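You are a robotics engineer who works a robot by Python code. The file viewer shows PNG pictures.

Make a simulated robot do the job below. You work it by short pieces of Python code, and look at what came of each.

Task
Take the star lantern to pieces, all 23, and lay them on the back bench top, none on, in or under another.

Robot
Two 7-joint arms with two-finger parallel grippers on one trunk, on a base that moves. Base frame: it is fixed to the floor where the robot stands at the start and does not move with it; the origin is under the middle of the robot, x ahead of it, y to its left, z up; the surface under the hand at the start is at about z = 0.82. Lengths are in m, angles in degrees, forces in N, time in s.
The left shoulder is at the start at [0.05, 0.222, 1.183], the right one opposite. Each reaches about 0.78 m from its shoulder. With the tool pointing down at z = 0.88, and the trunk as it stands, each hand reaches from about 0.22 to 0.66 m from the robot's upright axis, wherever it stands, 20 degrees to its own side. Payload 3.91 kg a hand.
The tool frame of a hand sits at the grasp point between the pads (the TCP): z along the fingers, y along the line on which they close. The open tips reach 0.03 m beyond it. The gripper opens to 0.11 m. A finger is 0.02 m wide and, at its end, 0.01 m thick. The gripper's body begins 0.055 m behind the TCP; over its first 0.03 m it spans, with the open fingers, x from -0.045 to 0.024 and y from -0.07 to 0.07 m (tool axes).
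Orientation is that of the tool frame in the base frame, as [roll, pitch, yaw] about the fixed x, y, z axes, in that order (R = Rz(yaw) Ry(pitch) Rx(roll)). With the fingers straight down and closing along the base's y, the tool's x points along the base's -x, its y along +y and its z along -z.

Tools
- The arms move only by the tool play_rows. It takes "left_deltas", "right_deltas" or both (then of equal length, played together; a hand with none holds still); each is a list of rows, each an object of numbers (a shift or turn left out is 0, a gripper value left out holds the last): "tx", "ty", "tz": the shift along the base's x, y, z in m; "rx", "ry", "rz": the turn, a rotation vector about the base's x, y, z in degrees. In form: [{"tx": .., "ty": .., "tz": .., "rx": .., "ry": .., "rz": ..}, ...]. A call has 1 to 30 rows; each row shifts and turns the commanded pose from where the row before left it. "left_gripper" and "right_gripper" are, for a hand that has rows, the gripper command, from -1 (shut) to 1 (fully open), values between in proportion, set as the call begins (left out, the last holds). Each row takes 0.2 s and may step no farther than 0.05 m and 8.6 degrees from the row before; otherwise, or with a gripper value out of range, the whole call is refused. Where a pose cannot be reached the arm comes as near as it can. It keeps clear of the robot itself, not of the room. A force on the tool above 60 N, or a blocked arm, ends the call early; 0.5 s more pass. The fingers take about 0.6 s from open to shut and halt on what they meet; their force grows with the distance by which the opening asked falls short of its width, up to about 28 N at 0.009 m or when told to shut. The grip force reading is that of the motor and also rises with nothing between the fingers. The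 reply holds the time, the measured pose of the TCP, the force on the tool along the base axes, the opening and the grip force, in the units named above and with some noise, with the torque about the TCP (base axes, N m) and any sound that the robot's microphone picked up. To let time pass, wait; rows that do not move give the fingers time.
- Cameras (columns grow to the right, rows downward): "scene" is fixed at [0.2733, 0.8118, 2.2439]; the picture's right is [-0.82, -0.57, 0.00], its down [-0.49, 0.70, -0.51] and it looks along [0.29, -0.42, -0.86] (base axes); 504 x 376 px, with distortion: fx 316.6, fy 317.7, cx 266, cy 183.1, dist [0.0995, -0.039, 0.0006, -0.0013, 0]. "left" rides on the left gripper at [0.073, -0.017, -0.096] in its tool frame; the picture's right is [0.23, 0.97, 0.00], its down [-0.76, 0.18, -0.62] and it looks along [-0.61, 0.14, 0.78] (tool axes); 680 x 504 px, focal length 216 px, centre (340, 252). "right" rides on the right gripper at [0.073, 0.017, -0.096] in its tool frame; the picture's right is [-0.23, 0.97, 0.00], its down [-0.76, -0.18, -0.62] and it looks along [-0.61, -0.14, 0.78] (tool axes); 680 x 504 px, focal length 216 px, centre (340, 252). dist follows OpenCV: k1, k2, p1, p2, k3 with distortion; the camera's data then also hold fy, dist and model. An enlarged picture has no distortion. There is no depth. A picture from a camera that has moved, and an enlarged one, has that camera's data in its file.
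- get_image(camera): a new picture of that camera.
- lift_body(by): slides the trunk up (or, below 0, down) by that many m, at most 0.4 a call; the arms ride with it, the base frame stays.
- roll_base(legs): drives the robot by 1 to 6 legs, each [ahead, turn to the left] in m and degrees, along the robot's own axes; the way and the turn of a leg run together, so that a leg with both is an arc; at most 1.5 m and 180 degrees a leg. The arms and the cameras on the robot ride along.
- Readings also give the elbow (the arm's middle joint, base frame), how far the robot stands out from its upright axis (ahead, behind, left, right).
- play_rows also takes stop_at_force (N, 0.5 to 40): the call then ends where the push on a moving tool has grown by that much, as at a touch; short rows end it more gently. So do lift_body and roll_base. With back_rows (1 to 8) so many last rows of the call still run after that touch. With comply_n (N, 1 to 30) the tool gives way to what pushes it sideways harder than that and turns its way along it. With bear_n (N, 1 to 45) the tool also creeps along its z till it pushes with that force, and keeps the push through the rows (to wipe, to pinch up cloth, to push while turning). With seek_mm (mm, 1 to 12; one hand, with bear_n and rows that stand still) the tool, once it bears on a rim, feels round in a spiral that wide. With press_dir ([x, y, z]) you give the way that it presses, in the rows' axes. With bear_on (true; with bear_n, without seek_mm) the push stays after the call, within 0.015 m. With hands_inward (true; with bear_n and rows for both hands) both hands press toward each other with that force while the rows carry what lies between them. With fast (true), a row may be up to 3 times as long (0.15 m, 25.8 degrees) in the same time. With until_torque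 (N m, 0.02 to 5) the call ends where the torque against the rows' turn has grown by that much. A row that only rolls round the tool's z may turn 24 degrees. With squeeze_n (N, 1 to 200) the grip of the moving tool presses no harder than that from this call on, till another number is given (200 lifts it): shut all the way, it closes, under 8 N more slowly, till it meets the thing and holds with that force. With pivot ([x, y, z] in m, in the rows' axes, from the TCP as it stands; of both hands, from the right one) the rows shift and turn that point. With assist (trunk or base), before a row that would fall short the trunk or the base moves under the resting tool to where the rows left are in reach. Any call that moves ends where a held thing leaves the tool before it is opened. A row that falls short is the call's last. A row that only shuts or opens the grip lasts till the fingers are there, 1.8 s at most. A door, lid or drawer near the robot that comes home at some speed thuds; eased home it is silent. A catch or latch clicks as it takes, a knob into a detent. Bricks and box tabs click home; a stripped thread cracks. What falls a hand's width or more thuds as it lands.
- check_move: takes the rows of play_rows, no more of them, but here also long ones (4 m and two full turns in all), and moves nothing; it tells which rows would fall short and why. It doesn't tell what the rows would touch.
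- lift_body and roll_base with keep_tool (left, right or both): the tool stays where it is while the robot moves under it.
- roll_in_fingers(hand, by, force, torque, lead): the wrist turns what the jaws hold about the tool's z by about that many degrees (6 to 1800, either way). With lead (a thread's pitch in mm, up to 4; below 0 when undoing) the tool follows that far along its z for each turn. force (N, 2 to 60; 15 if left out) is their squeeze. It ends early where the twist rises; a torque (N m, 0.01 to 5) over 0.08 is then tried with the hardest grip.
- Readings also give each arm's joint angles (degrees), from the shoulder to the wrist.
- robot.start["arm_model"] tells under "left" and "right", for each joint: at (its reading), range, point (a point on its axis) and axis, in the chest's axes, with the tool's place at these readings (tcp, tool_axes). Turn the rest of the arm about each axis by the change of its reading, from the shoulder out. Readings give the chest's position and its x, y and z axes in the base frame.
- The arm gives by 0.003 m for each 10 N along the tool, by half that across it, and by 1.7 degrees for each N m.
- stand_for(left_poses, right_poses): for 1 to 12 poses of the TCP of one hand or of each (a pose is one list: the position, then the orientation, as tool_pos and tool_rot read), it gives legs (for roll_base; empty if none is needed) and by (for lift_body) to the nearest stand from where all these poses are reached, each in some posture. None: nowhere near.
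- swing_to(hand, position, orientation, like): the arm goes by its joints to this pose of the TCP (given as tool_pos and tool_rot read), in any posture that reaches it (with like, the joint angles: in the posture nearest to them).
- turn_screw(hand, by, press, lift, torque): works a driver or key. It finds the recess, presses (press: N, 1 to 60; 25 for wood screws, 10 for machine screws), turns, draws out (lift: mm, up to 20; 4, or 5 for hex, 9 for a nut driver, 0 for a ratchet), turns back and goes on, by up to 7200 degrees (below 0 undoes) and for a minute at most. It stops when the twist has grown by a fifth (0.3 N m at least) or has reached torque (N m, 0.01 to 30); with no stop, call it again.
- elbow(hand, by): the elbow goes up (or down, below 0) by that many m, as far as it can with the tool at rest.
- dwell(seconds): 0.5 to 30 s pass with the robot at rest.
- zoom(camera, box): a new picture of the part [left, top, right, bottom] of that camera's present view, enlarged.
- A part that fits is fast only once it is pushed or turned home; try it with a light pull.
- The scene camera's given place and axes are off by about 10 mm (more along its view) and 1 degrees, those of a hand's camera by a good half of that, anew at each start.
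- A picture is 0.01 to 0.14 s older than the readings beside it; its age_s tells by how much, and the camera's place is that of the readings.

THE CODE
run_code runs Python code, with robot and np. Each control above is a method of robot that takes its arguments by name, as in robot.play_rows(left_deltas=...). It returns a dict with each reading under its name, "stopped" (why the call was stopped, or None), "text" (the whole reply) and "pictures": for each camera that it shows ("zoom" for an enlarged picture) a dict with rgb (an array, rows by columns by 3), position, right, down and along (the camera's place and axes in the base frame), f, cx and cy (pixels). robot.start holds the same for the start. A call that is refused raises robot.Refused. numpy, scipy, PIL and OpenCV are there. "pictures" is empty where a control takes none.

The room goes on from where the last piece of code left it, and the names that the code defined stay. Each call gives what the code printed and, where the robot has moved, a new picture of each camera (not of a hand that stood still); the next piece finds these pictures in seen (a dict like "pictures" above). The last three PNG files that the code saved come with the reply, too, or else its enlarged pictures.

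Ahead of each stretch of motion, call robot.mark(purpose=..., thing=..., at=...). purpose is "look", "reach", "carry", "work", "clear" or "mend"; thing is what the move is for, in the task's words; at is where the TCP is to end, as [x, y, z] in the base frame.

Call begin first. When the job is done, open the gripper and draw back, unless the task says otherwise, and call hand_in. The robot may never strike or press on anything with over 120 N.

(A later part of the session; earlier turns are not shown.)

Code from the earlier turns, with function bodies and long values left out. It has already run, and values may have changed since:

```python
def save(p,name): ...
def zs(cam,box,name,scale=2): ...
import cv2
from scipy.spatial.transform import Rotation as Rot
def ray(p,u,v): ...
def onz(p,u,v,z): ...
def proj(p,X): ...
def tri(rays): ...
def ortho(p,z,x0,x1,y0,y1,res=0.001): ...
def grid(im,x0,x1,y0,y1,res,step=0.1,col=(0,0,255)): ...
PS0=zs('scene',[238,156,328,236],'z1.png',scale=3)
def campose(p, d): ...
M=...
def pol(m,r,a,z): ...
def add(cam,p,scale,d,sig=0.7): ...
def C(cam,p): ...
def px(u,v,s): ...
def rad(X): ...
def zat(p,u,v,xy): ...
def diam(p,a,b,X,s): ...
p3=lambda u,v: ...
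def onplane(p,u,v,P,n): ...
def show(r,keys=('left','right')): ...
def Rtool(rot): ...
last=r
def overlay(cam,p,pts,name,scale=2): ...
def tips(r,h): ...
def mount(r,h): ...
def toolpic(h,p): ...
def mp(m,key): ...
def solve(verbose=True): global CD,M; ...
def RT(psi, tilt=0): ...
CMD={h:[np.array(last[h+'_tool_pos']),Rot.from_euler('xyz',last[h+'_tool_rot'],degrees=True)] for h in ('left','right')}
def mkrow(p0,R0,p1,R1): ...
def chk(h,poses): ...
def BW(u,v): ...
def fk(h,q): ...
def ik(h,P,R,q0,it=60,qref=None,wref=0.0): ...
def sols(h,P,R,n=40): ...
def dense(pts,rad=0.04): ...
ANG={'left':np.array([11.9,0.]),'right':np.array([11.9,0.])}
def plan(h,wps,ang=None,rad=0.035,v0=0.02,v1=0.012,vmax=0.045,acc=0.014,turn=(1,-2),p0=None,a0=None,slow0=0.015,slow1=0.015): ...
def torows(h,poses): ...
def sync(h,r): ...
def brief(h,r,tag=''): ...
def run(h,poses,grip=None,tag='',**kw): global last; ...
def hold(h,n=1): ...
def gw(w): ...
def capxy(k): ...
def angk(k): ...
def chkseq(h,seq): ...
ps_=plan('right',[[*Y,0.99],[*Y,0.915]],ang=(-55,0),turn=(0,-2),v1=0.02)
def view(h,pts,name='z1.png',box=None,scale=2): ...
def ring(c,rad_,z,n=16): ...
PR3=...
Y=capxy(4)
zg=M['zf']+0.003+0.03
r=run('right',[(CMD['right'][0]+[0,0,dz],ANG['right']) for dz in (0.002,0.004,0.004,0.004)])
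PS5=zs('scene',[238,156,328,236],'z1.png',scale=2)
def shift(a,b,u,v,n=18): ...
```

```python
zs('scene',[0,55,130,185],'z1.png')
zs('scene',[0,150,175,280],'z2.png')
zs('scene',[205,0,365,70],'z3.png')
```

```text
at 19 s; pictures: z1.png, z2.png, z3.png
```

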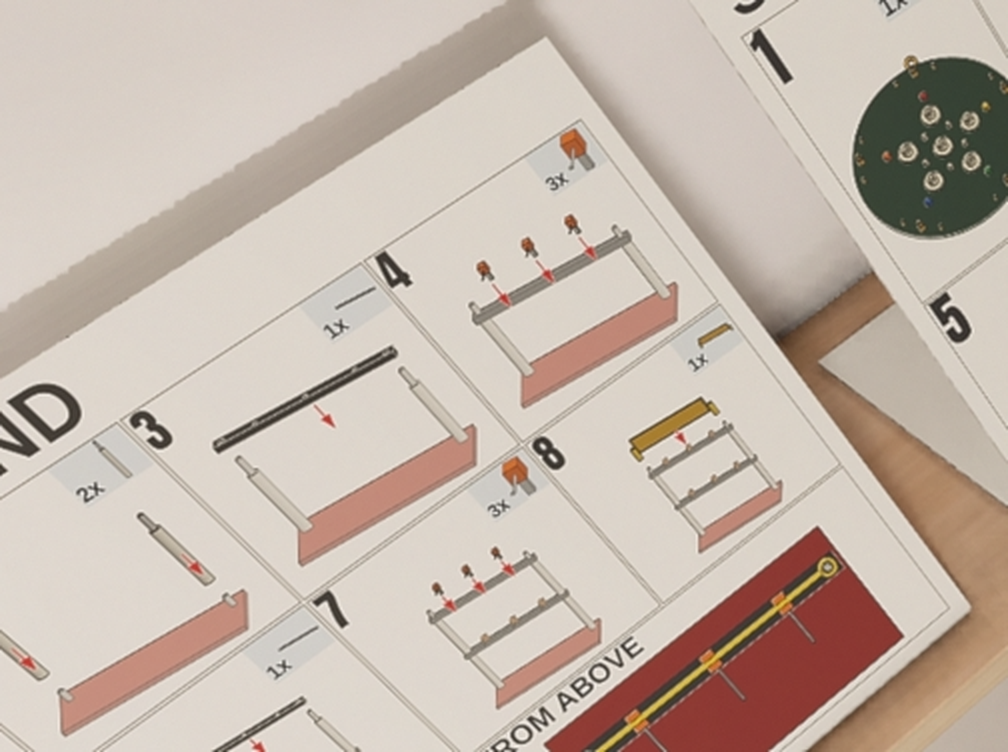

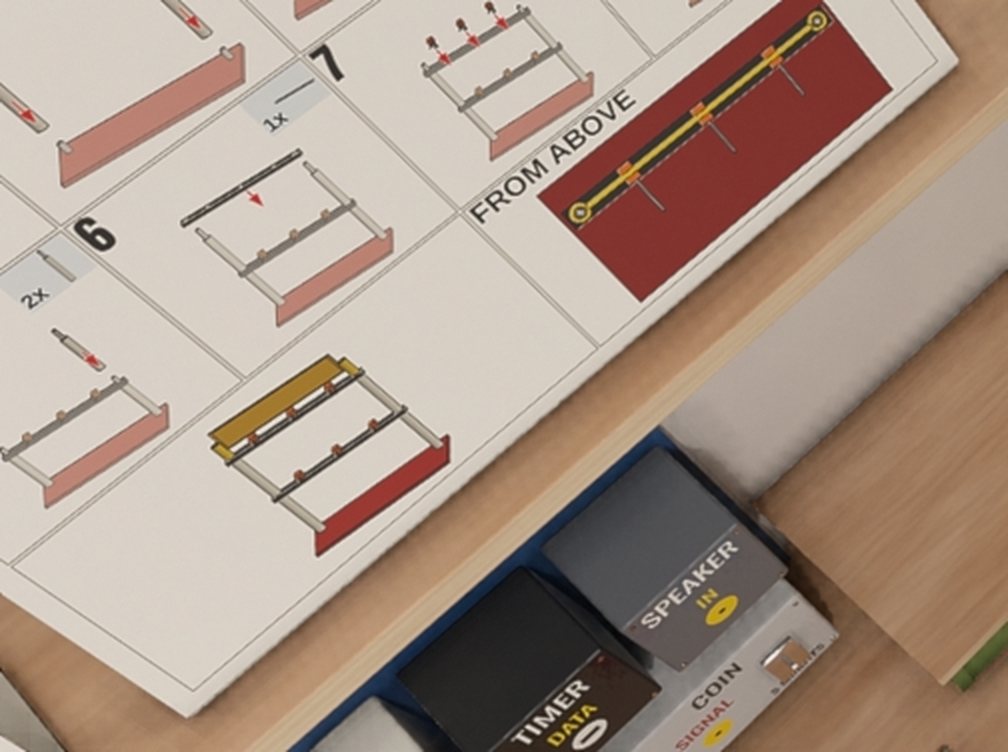

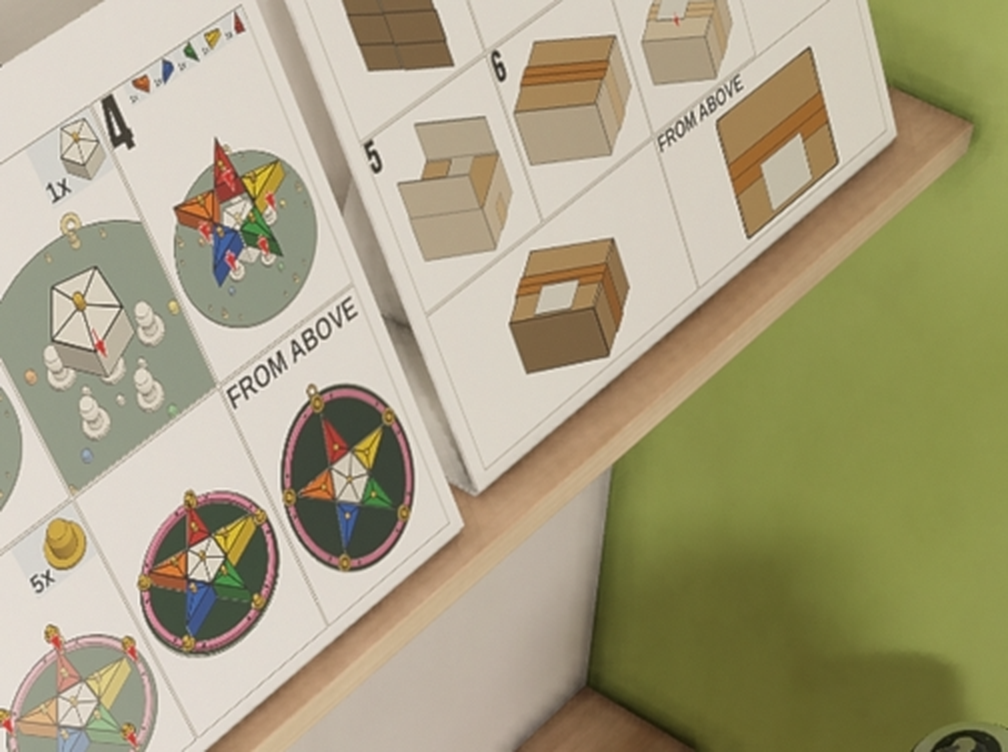

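```python
robot.mark(purpose='work',thing='gold cap at the yellow point',at=list(CMD['right'][0]))
p=CMD['right'][0].copy()
r=run('right',[(p,np.array([-55+a,0.])) for a in (3,7,11,15,18)],until_torque=0.15)
print(r['text'])
PR5=view('right',ring(Y,0.0175,M['zf'])+[mp(M,('pin',4,s)) for s in(-1,1)]+[mp(M,('tip',4))],box=[180,80,500,320])
```

```text
t19.6 pos [ 0.6572 -0.007   0.8705] err [-0.6 -1.5 -3.3] F [0.8, 0.1, -4.9] M [-0.02, 0.02, 0.05] w 0.0337 gf 16.6 q [ 78  56 -96  98 -99  75 -72] el [ 0.48 -0.22  1.14]
    !! ["right joints allow a turn about the tool's z of: [240.0, -100.0]", 'stopped in row 2 (right hand): the torque grew by the amount asked; the commanded pose is now the measured one']
clock: 19.6
left_tool_pos: [0.49, 0.6532, 1.0613]
left_tool_rot: [-180.0, 0.0, -168.1]
left_force: [0.1, -0.5, 0.2]
left_moment: [-0.02, 0.0, -0.01]
left_grip_width: 0.1101
left_gripper_force: 0.0
left_joint angles: [-35.3, 114.7, 33.3, 99.1, 109.1, -82.6, 22.1]
left_elbow: [0.202, 0.6878, 1.2816]
right_tool_pos: [0.6572, -0.007, 0.8705]
right_tool_rot: [-179.9, -0.2, 126.6]
right_force: [0.8, 0.1, -4.9]
right_moment: [-0.02, 0.02, 0.05]
right_grip_width: 0.0337
right_gripper_force: 16.6
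right_joint angles: [77.5, 55.8, -95.9, 97.5, -99.3, 74.9, -71.6]
right_elbow: [0.4829, -0.2211, 1.1398]
right joints allow a turn about the tool's z of: [240.0, -100.0]
trunk travel left (down, up): [-0.423, 0.06]
robot x, y, heading: [0.1653, 0.1797, 11.9]
stands out: [0.505, 0.293, 0.557, 0.522]
chest position: [0.1671, 0.1786, 1.1803]
chest axes: [[0.9791, 0.2035, -0.0004], [-0.2035, 0.9791, 0.0003], [0.0004, -0.0002, 1.0]]
stops so far: 2
stopped in row 2 (right hand): the torque grew by the amount asked; the commanded pose is now the measured one
at 20 s; pictures: scene, z1.png
```

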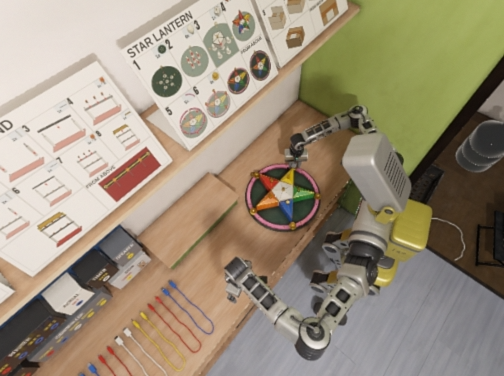

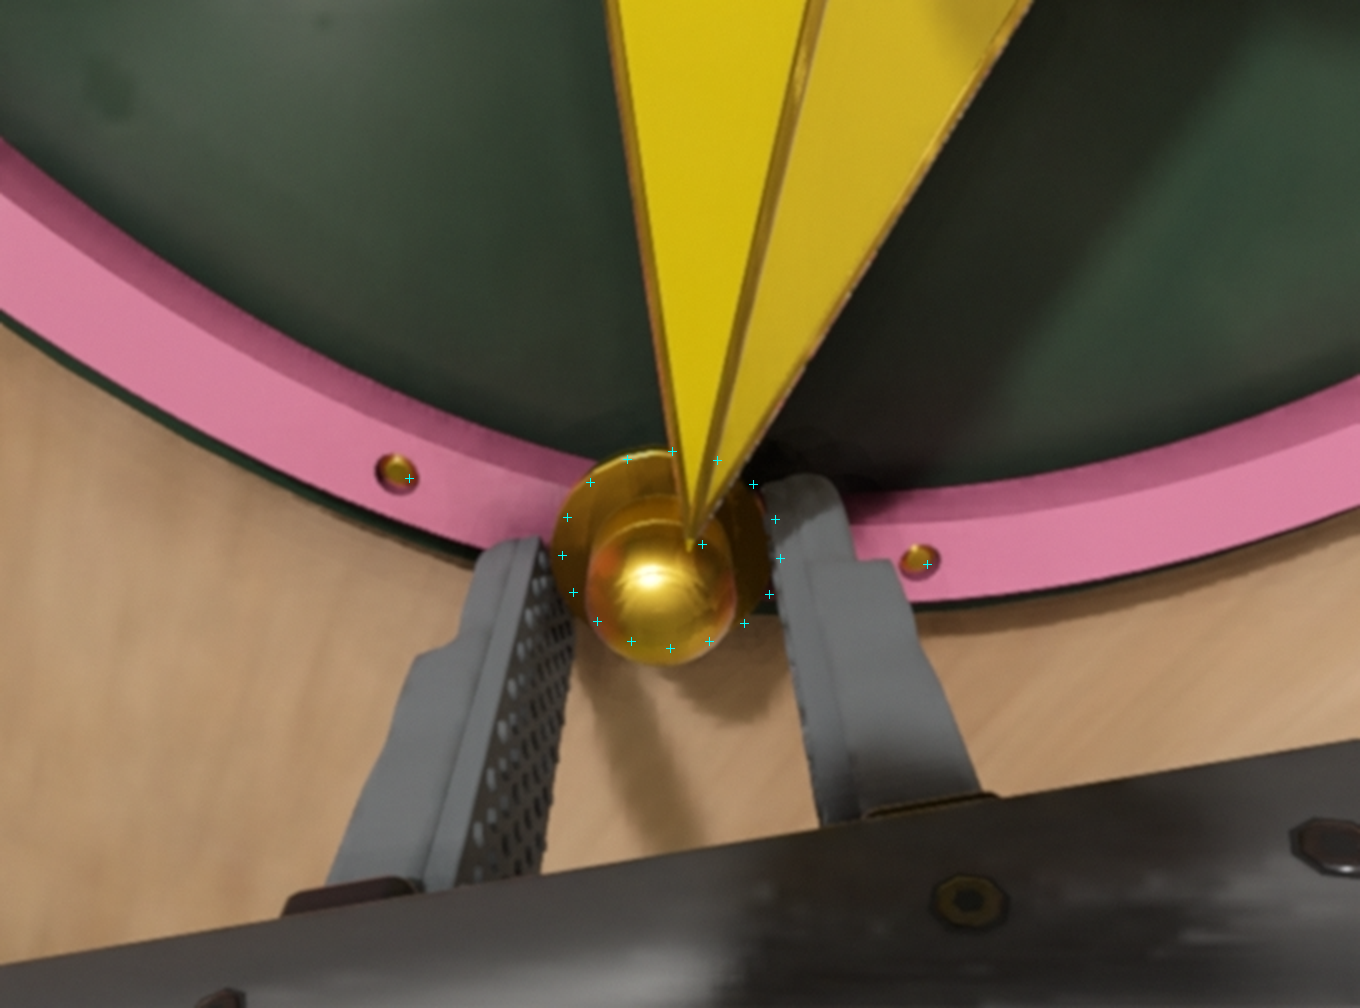

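```python
def angof(R):
    m=R.as_matrix();y=m[:,1];psi=np.degrees(np.arctan2(-y[0],y[1]))
    hd=np.array([np.cos(np.radians(psi)),np.sin(np.radians(psi)),0]);z=m[:,2]
    return np.array([psi,np.degrees(np.arctan2(z@hd,-z[2]))])
def sync(h,r):
    CMD[h]=[np.array(r[h+'_tool_pos']),Rot.from_euler('xyz',r[h+'_tool_rot'],degrees=True)]
    a=angof(CMD[h][1]); a[0]+=360*np.round((ANG[h][0]-a[0])/360); ANG[h]=a
sync('right',last);print(ANG)
def tcp_for(P,a,off):  # TCP so that tool-frame point off lies at P
    return np.array(P,float)-RT(*a).apply(off)
aH=(-55,25)
KC=np.array([M['cx'],M['cy'],0.90])
Pp=tcp_for(KC,aH,[0.009,0,0.03]);print(Pp)
Ph=Pp+[-0.01,0.03,0.09]
q0=np.array(last['left_joint angles'])
for q,el in sols('left',Ph,RT(*aH),60):
    if q[5]<0: print(np.round(q),el)
```

```text
{'left': array([11.9,  0. ]), 'right': array([-53.3997,  -0.2   ])}
[0.6166 0.1661 0.931 ]
[  46.  -10.  -35.   97.   34. -113.  -10.] [0.3987 0.3913 0.9922]
[ 60.   5. -53.  97.  56. -98.   5.] [0.4264 0.4697 1.0444]
[ 61.   6. -55.  97.  58. -97.   6.] [0.4281 0.4747 1.0501]
[ 76.  13. -72.  97.  72. -82.  13.] [0.4406 0.5134 1.1179]
[ 77.  14. -73.  97.  73. -80.  14.] [0.4412 0.5154 1.1239]
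[ 90.  16. -88.  97.  83. -68.  16.] [0.4433 0.5255 1.1827]
[ 113.   11. -115.   97.  105.  -44.   14.] [0.431  0.5002 1.2921]
[ 116.    9. -118.   97.  109.  -41.   13.] [0.4279 0.4925 1.3052]
[ 119.    8. -122.   97.  114.  -38.   11.] [0.4241 0.4835 1.3183]
[ 129.    0. -133.   97.  135.  -27.   -2.] [0.4084 0.4439 1.3578]
[ 132.   -3. -138.   97.  147.  -24.  -11.] [0.4013 0.4256 1.3698]
[ 135.   -7. -142.   97.  163.  -22.  -23.] [0.3932 0.4046 1.3803]
[ 135.   -7. -142.   97.  164.  -22.  -24.] [0.3927 0.4031 1.3809]
at 20 s; pictures: none, as the robot has not moved
```

```python
for qs in ([77,14,-73,97,73,-80,14],[113,11,-115,97,105,-44,14]):
    q1,e,el=ik('left',Ph,RT(*aH),qs);print(np.round(q1))
    for t in np.linspace(0,1,11):
        p,R,pts,_=fk('left',q0+(q1-q0)*t);print('  %.1f'%t,p,R[:,2],'el',pts[3],'wr',pts[5])
print(chk('left',[(Ph,RT(*aH))]))
```

```text
[ 77.  14. -73.  97.  73. -80.  14.]
  0.0 [0.4901 0.6536 1.0622] [-0.0001  0.0003 -1.    ] el [0.2049 0.6856 1.2828] wr [0.4902 0.6535 1.2522]
  0.1 [0.4602 0.6947 1.045 ] [ 0.0595 -0.0489 -0.997 ] el [0.1608 0.6972 1.2505] wr [0.449  0.7039 1.2344]
  0.2 [0.4427 0.708  1.0118] [ 0.1149 -0.1293 -0.9849] el [0.1339 0.7021 1.2051] wr [0.421  0.7325 1.1989]
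  0.3 [0.4455 0.6938 0.9721] [ 0.1634 -0.2294 -0.9595] el [0.1281 0.7007 1.1534] wr [0.4146 0.7374 1.1544]
  0.4 [0.4693 0.6545 0.9376] [ 0.1973 -0.3348 -0.9214] el [0.1444 0.6932 1.1033] wr [0.432  0.7181 1.1127]
  0.5 [0.5081 0.5941 0.9181] [ 0.2093 -0.4297 -0.8784] el [0.1806 0.6795 1.0624] wr [0.4685 0.6757 1.085 ]
  0.6 [0.5514 0.5182 0.9181] [ 0.199  -0.4988 -0.8436] el [0.2317 0.6595 1.0369] wr [0.5137 0.6129 1.0785]
  0.7 [0.5881 0.4333 0.9362] [ 0.1764 -0.5294 -0.8298] el [0.2909 0.633  1.0307] wr [0.5547 0.5338 1.0939]
  0.8 [0.6102 0.3465 0.9654] [ 0.1609 -0.5137 -0.8428] el [0.3504 0.5999 1.0448] wr [0.5797 0.4441 1.1256]
  0.9 [0.6152 0.2653 0.9964] [ 0.1764 -0.4504 -0.8753] el [0.4025 0.5605 1.0772] wr [0.5817 0.3508 1.1628]
  1.0 [0.6066 0.1961 1.021 ] [ 0.2424 -0.3462 -0.9063] el [0.4411 0.5153 1.1234] wr [0.5605 0.2617 1.1932]
[ 113.   11. -115.   97.  105.  -44.   14.]
  0.0 [0.4901 0.6536 1.0622] [-0.0001  0.0003 -1.    ] el [0.2049 0.6856 1.2828] wr [0.4902 0.6535 1.2522]
  0.1 [0.4656 0.6895 1.0449] [ 0.1147 -0.1026 -0.9881] el [0.1559 0.6969 1.251 ] wr [0.4439 0.709  1.2326]
  0.2 [0.461  0.6911 1.0117] [ 0.2306 -0.2347 -0.9443] el [0.1307 0.7019 1.2025] wr [0.4173 0.7356 1.1912]
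  0.3 [0.4831 0.6586 0.9781] [ 0.3248 -0.381  -0.8657] el [0.1343 0.7011 1.1493] wr [0.4215 0.7309 1.1427]
  0.4 [0.5254 0.596  0.9598] [ 0.3727 -0.5244 -0.7656] el [0.1659 0.6945 1.104 ] wr [0.4547 0.6956 1.1054]
  0.5 [0.5721 0.5108 0.9641] [ 0.3607 -0.6459 -0.6728] el [0.2193 0.6815 1.0775] wr [0.5037 0.6335 1.0921]
  0.6 [0.6061 0.4143 0.9864] [ 0.2966 -0.7256 -0.6209] el [0.2838 0.6613 1.077 ] wr [0.5498 0.5521 1.1044]
  0.7 [0.618  0.3205 1.0126] [ 0.2109 -0.7447 -0.6332] el [0.3472 0.6331 1.1039] wr [0.578  0.4619 1.133 ]
  0.8 [0.6119 0.2448 1.0283] [ 0.1482 -0.689  -0.7095] el [0.398  0.5966 1.1545] wr [0.5837 0.3757 1.1631]
  0.9 [0.6023 0.2007 1.0279] [ 0.1514 -0.5535 -0.819 ] el [0.4274 0.5521 1.2205] wr [0.5736 0.3058 1.1835]
  1.0 [0.6066 0.1961 1.021 ] [ 0.2424 -0.3462 -0.9063] el [0.4312 0.5006 1.2914] wr [0.5605 0.2617 1.1932]
left hand would fall short: row 1 (row 1: joint 1, 2 at its end (1 is at the shoulder); short by 0.132 m and 19.0 degrees; another posture of the arm reaches the last pose; with assist the robot looks for a place from which the rows are in reach)
at 20 s; pictures: scene
```

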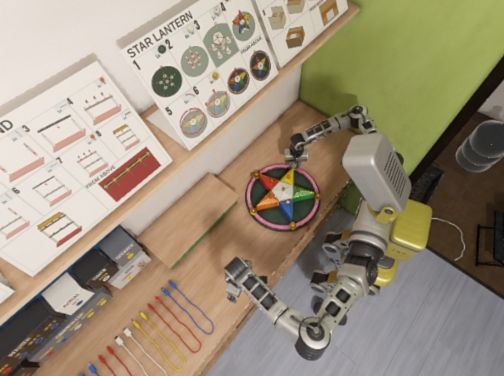

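```python
robot.mark(purpose='reach',thing='star lantern, to hold it down',at=list(Pp))
try:
    r=robot.swing_to(hand='left',position=[float(x) for x in Ph],orientation=[float(x) for x in RT(*aH).as_euler('xyz',degrees=True)],like=[90,16,-88,97,83,-68,16])
    last=r;CMD['left']=[Ph.copy(),RT(*aH)];ANG['left']=np.array(aH,float);brief('left',r);brief('right',r)
    PL3=view('left',[mp(M,('pin',k,s)) for k in range(5) for s in(-1,1)]+[mp(M,('knob',k)) for k in range(5)]+[mp(M,('kc',))]+[mp(M,('cor',k)) for k in range(5)],box=[140,0,540,296])
except robot.Refused as e: print('refused',e)
```

```text
t24.0 pos [0.5867 0.2441 1.0239] err [-19.9  48.    2.9] F [-0.2, 0.2, -0.2] M [0.02, -0.04, 0.01] w 0.1101 gf 0.1 q [-68 148  74 112 102 -39  14] el [0.38 0.6  1.22]
 t24.0 pos [ 0.6569 -0.0069  0.8708] err [-0.3  0.1  0.3] F [0.5, -0.5, -5.0] M [0.03, 0.02, -0.03] w 0.0337 gf 17.3 q [  99   56 -113  101  -88   74  -71] el [ 0.48 -0.22  1.14]
at 24 s; pictures: scene, left, z1.png
```

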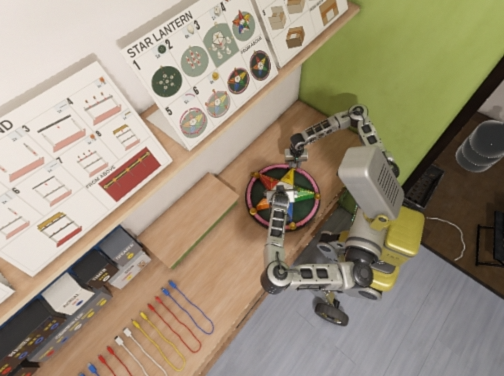

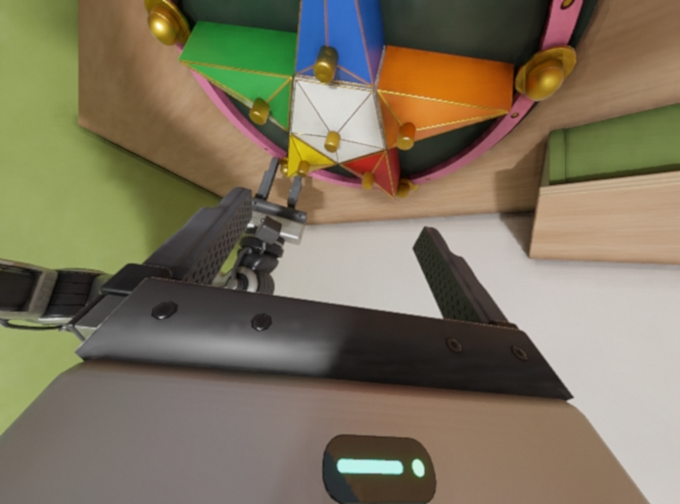

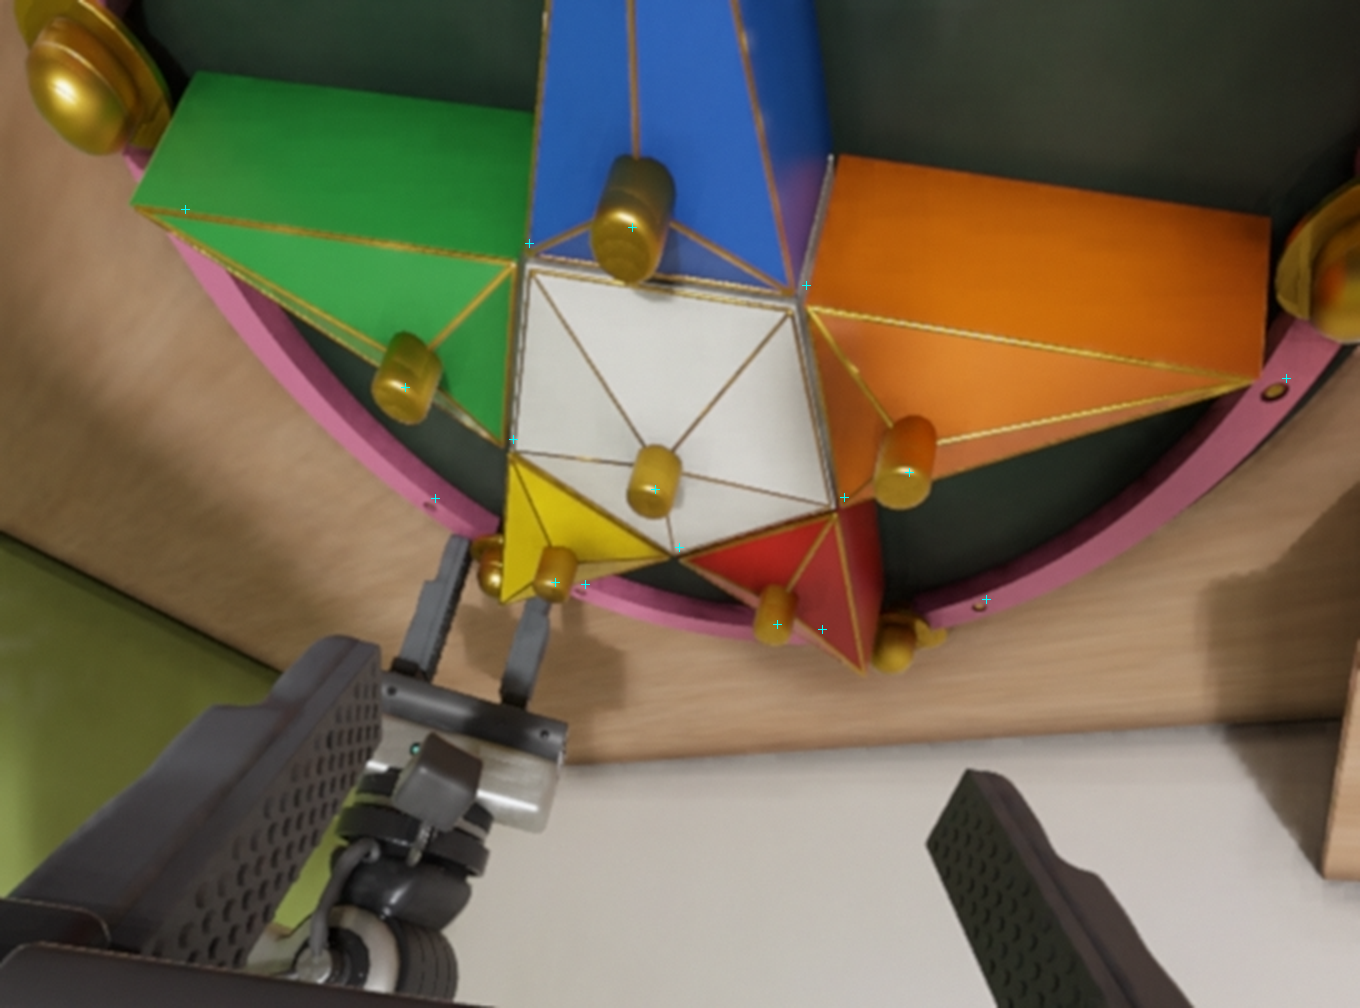

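```python
print(r['text'])
print(robot.check_move(left_deltas=[dict(tx=0.0)])['text'])
import inspect
try: print(inspect.signature(robot.swing_to), robot.swing_to.__doc__)
except Exception as e: print(e)
zs('scene',[220,110,440,340],'z1.png')
```

```text
clock: 24.0
left_tool_pos: [0.5867, 0.2441, 1.0239]
left_tool_rot: [-173.3, 40.0, 130.8]
left_force: [-0.2, 0.2, -0.2]
left_moment: [0.02, -0.04, 0.01]
left_grip_width: 0.1101
left_gripper_force: 0.1
left_joint angles: [-67.6, 147.8, 73.7, 111.7, 102.0, -39.4, 14.3]
left_elbow: [0.3816, 0.5955, 1.216]
right_tool_pos: [0.6569, -0.0069, 0.8708]
right_tool_rot: [-179.9, 0.0, 126.6]
right_force: [0.5, -0.5, -5.0]
right_moment: [0.03, 0.02, -0.03]
right_grip_width: 0.0337
right_gripper_force: 17.3
right_joint angles: [98.7, 56.2, -112.6, 101.2, -88.0, 74.0, -70.9]
right_elbow: [0.4847, -0.2217, 1.1412]
trunk travel left (down, up): [-0.423, 0.06]
robot x, y, heading: [0.1653, 0.1797, 11.9]
stands out: [0.505, 0.293, 0.428, 0.529]
chest position: [0.1673, 0.1787, 1.121]
chest axes: [[0.9791, 0.2035, -0.0004], [-0.2035, 0.9791, 0.0002], [0.0005, -0.0001, 1.0]]
stops so far: 2
every row is in reach
(**given) None
at 24 s; pictures: scene, z1.png
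```

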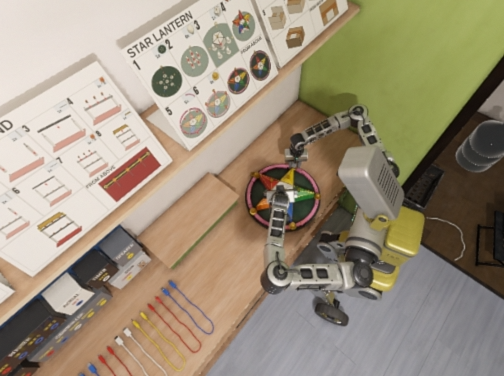

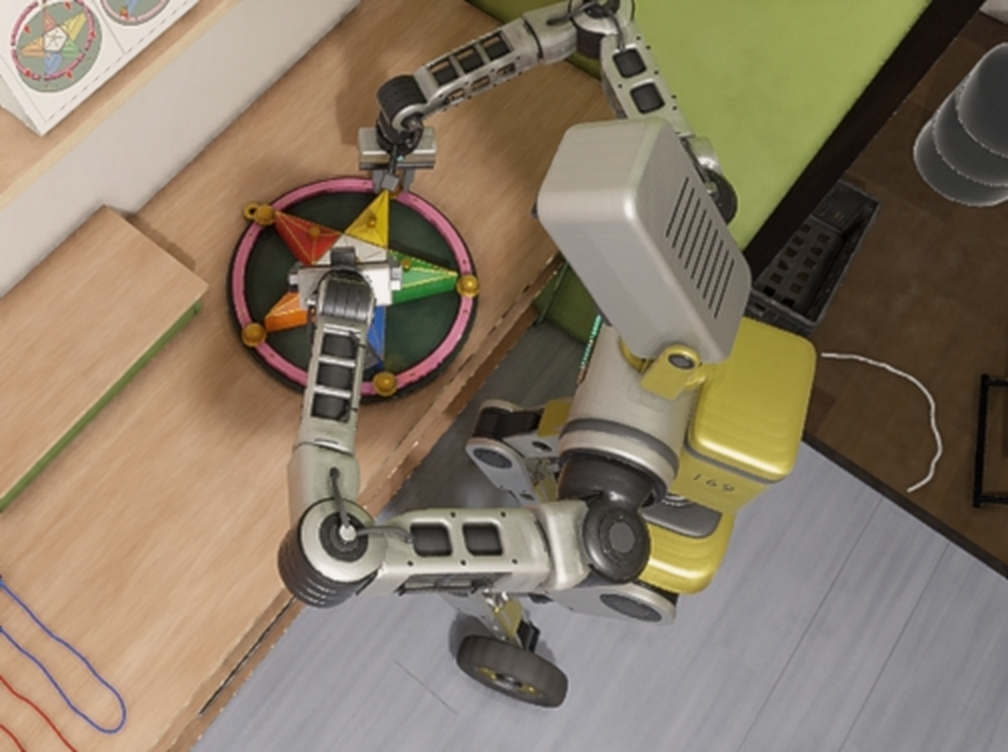

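```python
CMD['left']=[np.array(last['left_tool_pos']),Rot.from_euler('xyz',last['left_tool_rot'],degrees=True)]
print(angof(CMD['left'][1]))
print(chk('left',[(Ph,RT(*aH))]))
print(chk('left',[(Pp,RT(*aH))]))
for via in ([[0.44,0.70,1.0]],[[0.44,0.70,0.93]],[[0.35,0.70,0.95]],[[0.3,0.65,0.95]],[[0.3,0.75,0.95],[0.45,0.6,0.92]],[[0.2,0.75,0.95],[0.45,0.6,0.92]],[[0.3,0.7,0.8],[0.36,0.6,0.92]]):
    print(via,chk('left',[(v,RT(-20,10)) for v in via]+[(Ph,RT(*aH)),(Pp,RT(*aH))])[:230])
```

```text
[-53.5182  40.3068]
every row is in reach
every row is in reach
[[0.44, 0.7, 1.0]] every row is in reach
[[0.44, 0.7, 0.93]] every row is in reach
[[0.35, 0.7, 0.95]] every row is in reach
[[0.3, 0.65, 0.95]] every row is in reach
[[0.3, 0.75, 0.95], [0.45, 0.6, 0.92]] every row is in reach
[[0.2, 0.75, 0.95], [0.45, 0.6, 0.92]] left hand would fall short: row 1 (row 1: joint 4 at its end (1 is at the shoulder); short by 0.272 m and 19.0 degrees; another posture of the arm reaches the last pose; with assist the robot looks for a place from which the rows 
[[0.3, 0.7, 0.8], [0.36, 0.6, 0.92]] every row is in reach
at 24 s; pictures: scene
```

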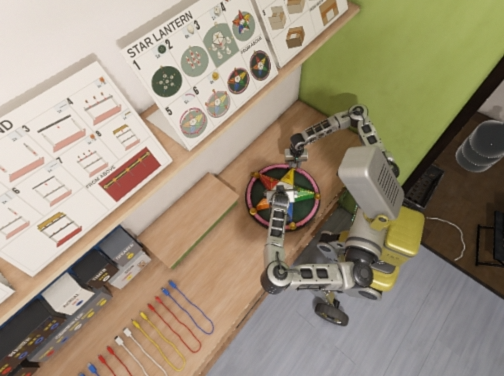

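```python
CMD['left']=[Ph.copy(),RT(*aH)];ANG['left']=np.array(aH,float)
robot.mark(purpose='mend',thing='left arm posture, to hold the star lantern',at=[0.46,0.57,0.98])
r=run('left',plan('left',[[0.46,0.57,0.98]],ang=(-25,10),v0=.04,v1=.04),grip=-1)
brief('right',r);print(r['chest position'],r['left_tool_rot'])
print(chk('left',[(Ph,RT(*aH)),(Pp,RT(*aH))]))
```

```text
t26.8 pos [0.4605 0.5698 0.9787] err [ 0.5 -0.2 -1.3] F [0.3, 0.5, -0.3] M [-0.01, 0.01, -0.03] w 0.0001 gf 21.1 q [-31 108  19 123  96 -60   3] el [0.18 0.7  1.26]
    !! ["left joints allow a turn about the tool's z of: [170.0, -160.0]"]
 t26.8 pos [ 0.6571 -0.0069  0.8705] err [-0.1  0.1  0. ] F [0.2, 0.9, -3.5] M [0.03, -0.01, 0.02] w 0.0336 gf 17.5 q [ 78  56 -97  97 -99  74 -71] el [ 0.48 -0.22  1.14]
    !! ["left joints allow a turn about the tool's z of: [170.0, -160.0]"]
[0.1664, 0.179, 1.1844] [-179.9, 10.3, 154.8]
left hand would fall short: row 1, 2 (row 1: joint 1, 2 at its end (1 is at the shoulder); short by 0.132 m and 11.0 degrees; another posture of the arm reaches the last pose; with assist the robot looks for a place from which the rows are in reach)
at 27 s; pictures: scene, left
```

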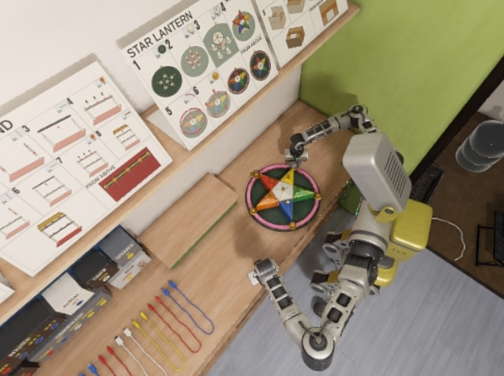

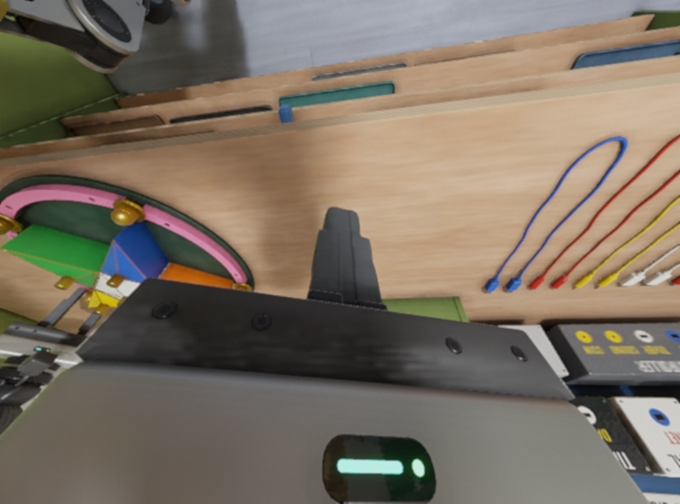

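```python
CH=[np.array(last['chest position']),np.array(last['chest axes']).T]
def short(t): return 'OK' if t.startswith('every') else t[27:110]
for z in (0.96,0.9):
  for via in ([0.40,0.62],[0.35,0.65],[0.3,0.65],[0.25,0.68],[0.3,0.75],[0.2,0.8],[0.35,0.55]):
    print(via,z,short(chk('left',[([*via,z],RT(-25,10)),([0.5,0.5,z],RT(-25,10)),(Ph,RT(*aH))])))
for z in (0.8,0.72):
  for via in ([0.36,0.62],[0.3,0.65],[0.25,0.7]):
    print(via,z,short(chk('left',[([*via,0.93],RT(-25,10)),([*via,z],RT(-25,10)),([0.38,0.58,z+.03],RT(-25,10)),([0.39,0.56,0.92],RT(-25,10)),(Ph,RT(*aH))])))
```

```text
[0.4, 0.62] 0.96  row 3 (row 3: joint 1, 2 at its end (1 is at the shoulder); short by 0.144 m and 1
[0.35, 0.65] 0.96 OK
[0.3, 0.65] 0.96 OK
[0.25, 0.68] 0.96 OK
[0.3, 0.75] 0.96 OK
[0.2, 0.8] 0.96 OK
[0.35, 0.55] 0.96 OK
[0.4, 0.62] 0.9 OK
[0.35, 0.65] 0.9 OK
[0.3, 0.65] 0.9 OK
[0.25, 0.68] 0.9 OK
[0.3, 0.75] 0.9 OK
[0.2, 0.8] 0.9 OK
[0.35, 0.55] 0.9 OK
[0.36, 0.62] 0.8 OK
[0.3, 0.65] 0.8 OK
[0.25, 0.7] 0.8 OK
[0.36, 0.62] 0.72 OK
[0.3, 0.65] 0.72 OK
[0.25, 0.7] 0.72 OK
at 27 s; pictures: scene
```

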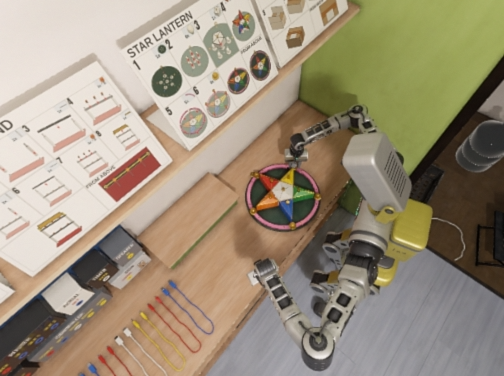

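```python
robot.mark(purpose='mend',thing='left arm posture, to hold the star lantern',at=[0.34,0.63,0.9])
r=run('left',plan('left',[[0.34,0.63,0.90]],v0=.04,v1=.04))
print(r['chest position'])
print(short(chk('left',[([0.5,0.5,0.92],RT(-25,10)),(Ph,RT(*aH))])), short(chk('left',[(Ph,RT(*aH))])))
```

```text
t28.8 pos [0.3391 0.6303 0.8991] err [-0.9  0.3 -0.9] F [0.0, 0.1, 0.1] M [0.02, -0.04, -0.01] w 0.0001 gf 21.2 q [-42  54  38 128  68 -90 -24] el [0.02 0.63 1.05]
    !! ["left joints allow a turn about the tool's z of: [150.0, -210.0]"]
[0.1667, 0.1789, 1.1844]
OK OK
at 29 s; pictures: scene, left
```

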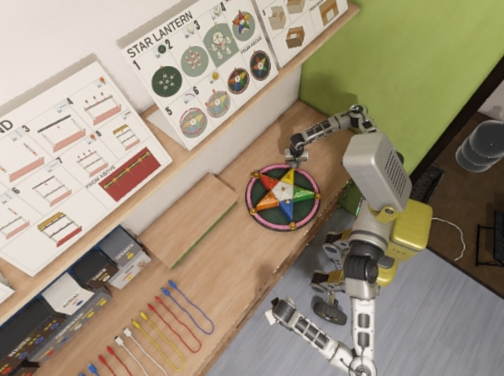

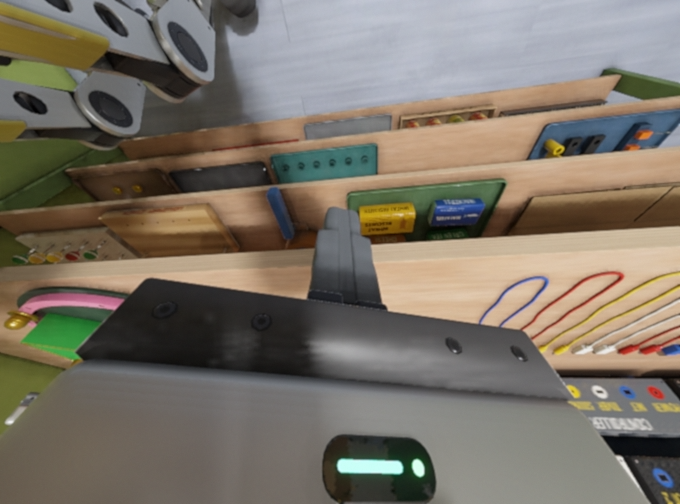

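```python
def sim(h,poses,q=None,every=3):
    q=np.array(last[h+'_joint angles']) if q is None else q
    for i,(p,a) in enumerate(poses):
        q,e,el=ik(h,p,RT(*a),q)
        if every and (i%every==0 or i==len(poses)-1): print(i,p,np.round(q),np.round(el,2),round(e,4))
    return q
ps_=plan('left',[[0.53,0.43,0.915],[0.612,0.20,1.005],Pp+[0,0,0.022]],ang=aH,rad=[0.08,0.04],turn=(0,-2),v0=.04)
q=sim('left',ps_)
t=robot.check_move(left_deltas=torows('left',ps_))['text'];print(t)
if t.startswith('every') and q[1]<60:
    robot.mark(purpose='reach',thing='star lantern, to hold it down',at=list(Pp))
    r=run('left',ps_);brief('right',r);print(r['chest position'])
    PL4=view('left',[mp(M,('pin',k,s)) for k in range(5) for s in(-1,1)]+[mp(M,('knob',k)) for k in range(5)]+[mp(M,('kc',))]+[mp(M,('cor',k)) for k in range(5)],box=[140,0,540,296])
```

```text
0 [0.3475 0.6221 0.9006] [-40.  56.  36. 129.  68. -89. -22.] [0.03 0.64 1.05] 0.0
3 [0.4185 0.5474 0.9062] [ -8.  71.  -4. 130.  68. -81.  -2.] [0.12 0.68 1.08] 0.0
6 [0.5042 0.4518 0.9161] [ 26.  46. -31. 123.  58. -96.  -1.] [0.23 0.63 1.  ] 0.0
9 [0.5611 0.3416 0.9498] [  41.   26.  -42.  115.   53. -101.    1.] [0.33 0.56 0.99] 0.0
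12 [0.6021 0.2267 0.991 ] [  52.    7.  -49.  101.   51. -100.    2.] [0.4  0.48 1.01] 0.0
15 [0.616  0.1704 0.9596] [ 51.   0. -54.  91.  46. -93.  -0.] [0.41 0.44 1.01] 0.0
16 [0.6166 0.1661 0.953 ] [ 51.  -0. -55.  90.  45. -92.  -0.] [0.41 0.44 1.01] 0.0
every row is in reach
 t32.6 pos [0.6169 0.1663 0.9502] err [ 0.3  0.2 -2.8] F [1.2, -0.1, 0.3] M [-0.01, -0.03, 0.0] w 0.0001 gf 21.3 q [ 50   0 -54  90  45 -92   0] el [0.41 0.44 1.  ]
    !! ["left joints allow a turn about the tool's z of: [190.0, -130.0]"]
 t32.6 pos [ 0.6571 -0.0069  0.8707] err [-0.1  0.1  0.2] F [-1.1, 0.8, -5.3] M [0.01, 0.0, -0.03] w 0.0336 gf 16.8 q [ 78  56 -97  97 -99  74 -71] el [ 0.48 -0.22  1.14]
    !! ["left joints allow a turn about the tool's z of: [190.0, -130.0]"]
[0.1667, 0.1789, 1.1841]
at 33 s; pictures: scene, left, z1.png
```

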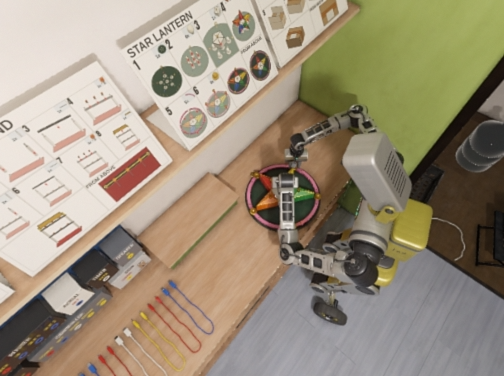

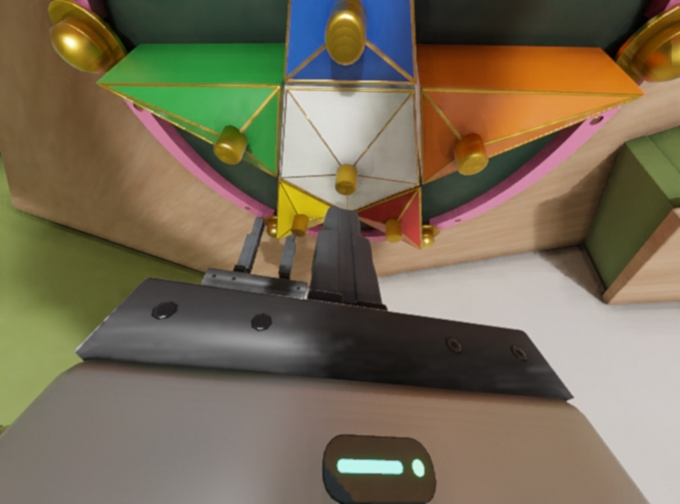

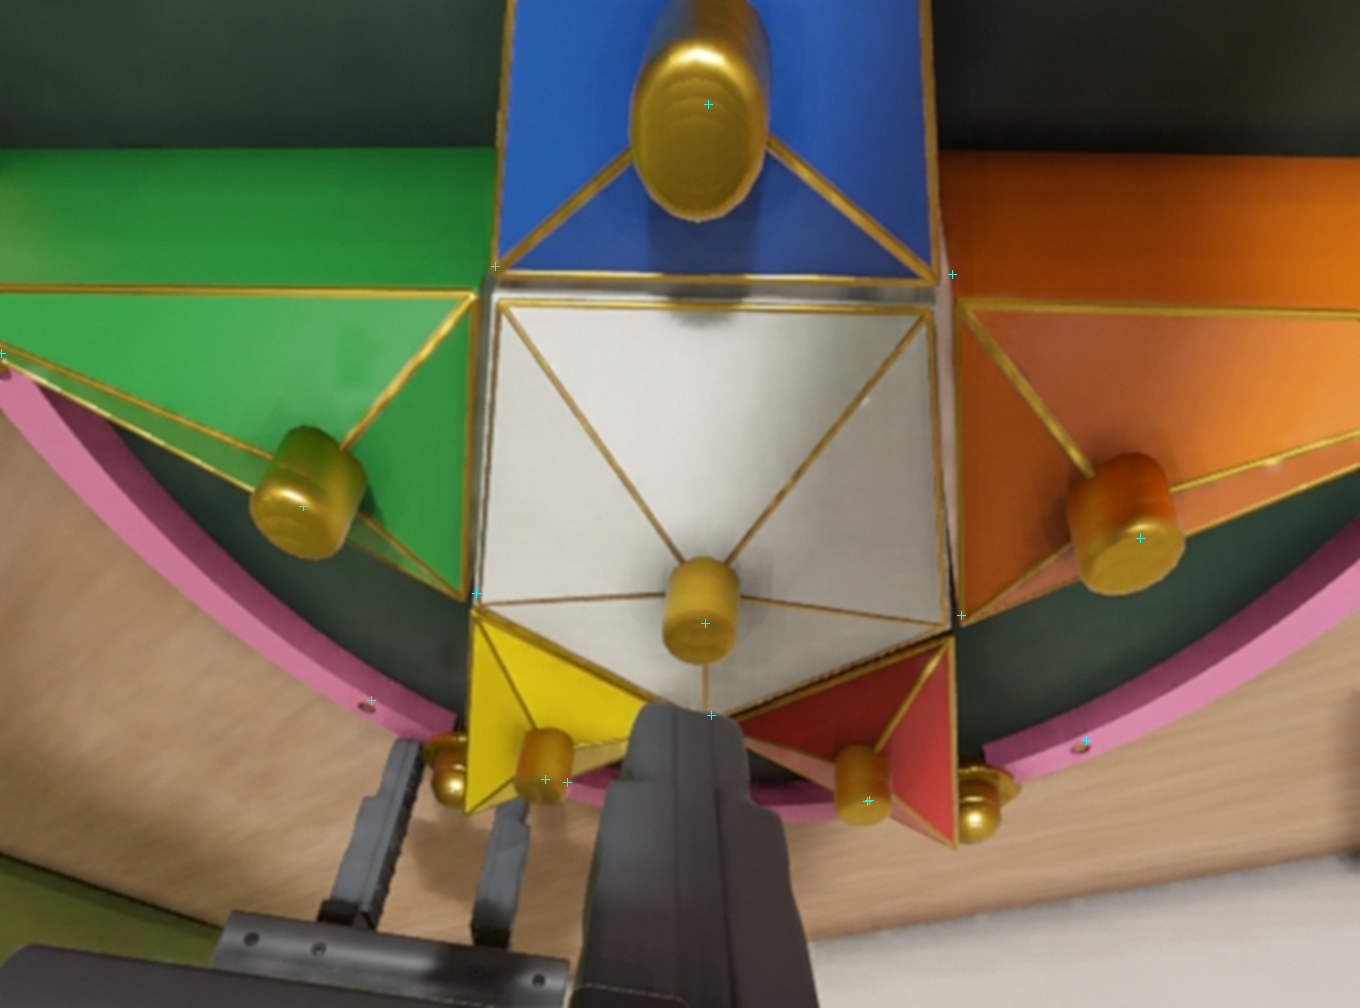

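```python
add('left',PL4,2,{('knob',2):(698,146),('knob',3):(294,527),('knob',1):(1136,560),('kc',):(700,638),('knob',4):(541,788),('knob',0):(864,808),('cor',2):(485,291),('cor',1):(946,298),('cor',3):(471,604),('cor',0):(953,631),('pin',4,-1):(367,707),('pin',0,1):(1081,747)},1.0)
add('left',PL3,2,{('knob',2):(626,251),('knob',3):(399,400),('knob',1):(902,487),('kc',):(652,500),('knob',0):(772,632),('cor',2):(524,262),('cor',1):(800,299),('cor',3):(507,450),('cor',0):(838,510),('cor',4):(674,558),('pin',1,-1):(1274,391),('pin',0,1):(980,606),('pin',4,-1):(430,506),('tip',3):(133,206),('tip',0):(865,673)},1.0)
solve()
KC=mp(M,('kc',));Pp=tcp_for(KC,aH,[0.009,0,0.03]);print(KC,Pp)
robot.mark(purpose='reach',thing='star lantern, to hold it down',at=list(Pp))
p0=CMD['left'][0];p1=Pp-[0,0,0.004]
r=run('left',[(p0+(p1-p0)*t,ANG['left']) for t in np.linspace(0,1,7)[1:]],stop_at_force=4)
brief('right',r)
```

```text
cx 0.6182+-0.0005; cy 0.1626+-0.0004; th -0.0877+-0.0016; Rp 0.1720+-0.0003; dp 0.2444+-0.0005; za 0.8385+-0.0009; Rt 0.1506+-0.0003; zt 0.8771+-0.0009; Ri 0.0597+-0.0002; Rk 0.0742+-0.0002; zk 0.9019+-0.0009; zkc 0.9013+-0.0011; Rc 0.1719+-0.0004; zf 0.8407+-0.0012; fw 0.0096+-0.0001; fg 0.0559+-0.0003; fz 0.0295+-0.0007; 
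scene [ 2.7446  5.5635 -1.4676] [-1.1932  0.0922  0.016 ]
left [-1.6212 -0.0287  3.1515] [0.0281 0.4946 0.1895]
right [ 1.9533  5.3237 -0.7795] [-0.0148  0.2675  0.2357]
rms 0.582777403181653
scene ('tip', 4) [ 0.3524 -2.5692]
right ('tip', 4) [-3.0044 -0.5822]
[0.6182 0.1626 0.9013] [0.6156 0.1663 0.9323]
 t34.3 pos [0.614  0.1667 0.9363] err [-1.6  0.4  8. ] F [-0.2, 0.4, 0.9] M [0.04, -0.01, -0.01] w 0.0001 gf 20.6 q [ 49   0 -55  90  44 -90  -1] el [0.4  0.44 1.  ]
    !! ["left joints allow a turn about the tool's z of: [190.0, -140.0]", 'heard: pop', "stopped in row 6 (left hand): the force on the tool changed by as much as was asked; the commanded pose now lies on the row's line, as far along as the tool got"]
 t34.3 pos [ 0.6587 -0.0055  0.8734] err [1.5 1.5 2.9] F [-0.5, -0.7, 0.8] M [0.0, 0.01, 0.01] w 0.0336 gf 17.0 q [ 78  56 -97  97 -99  74 -72] el [ 0.48 -0.22  1.14]
    !! ["left joints allow a turn about the tool's z of: [190.0, -140.0]", 'heard: pop', "stopped in row 6 (left hand): the force on the tool changed by as much as was asked; the commanded pose now lies on the row's line, as far along as the tool got"]
at 34 s; pictures: scene, left
```

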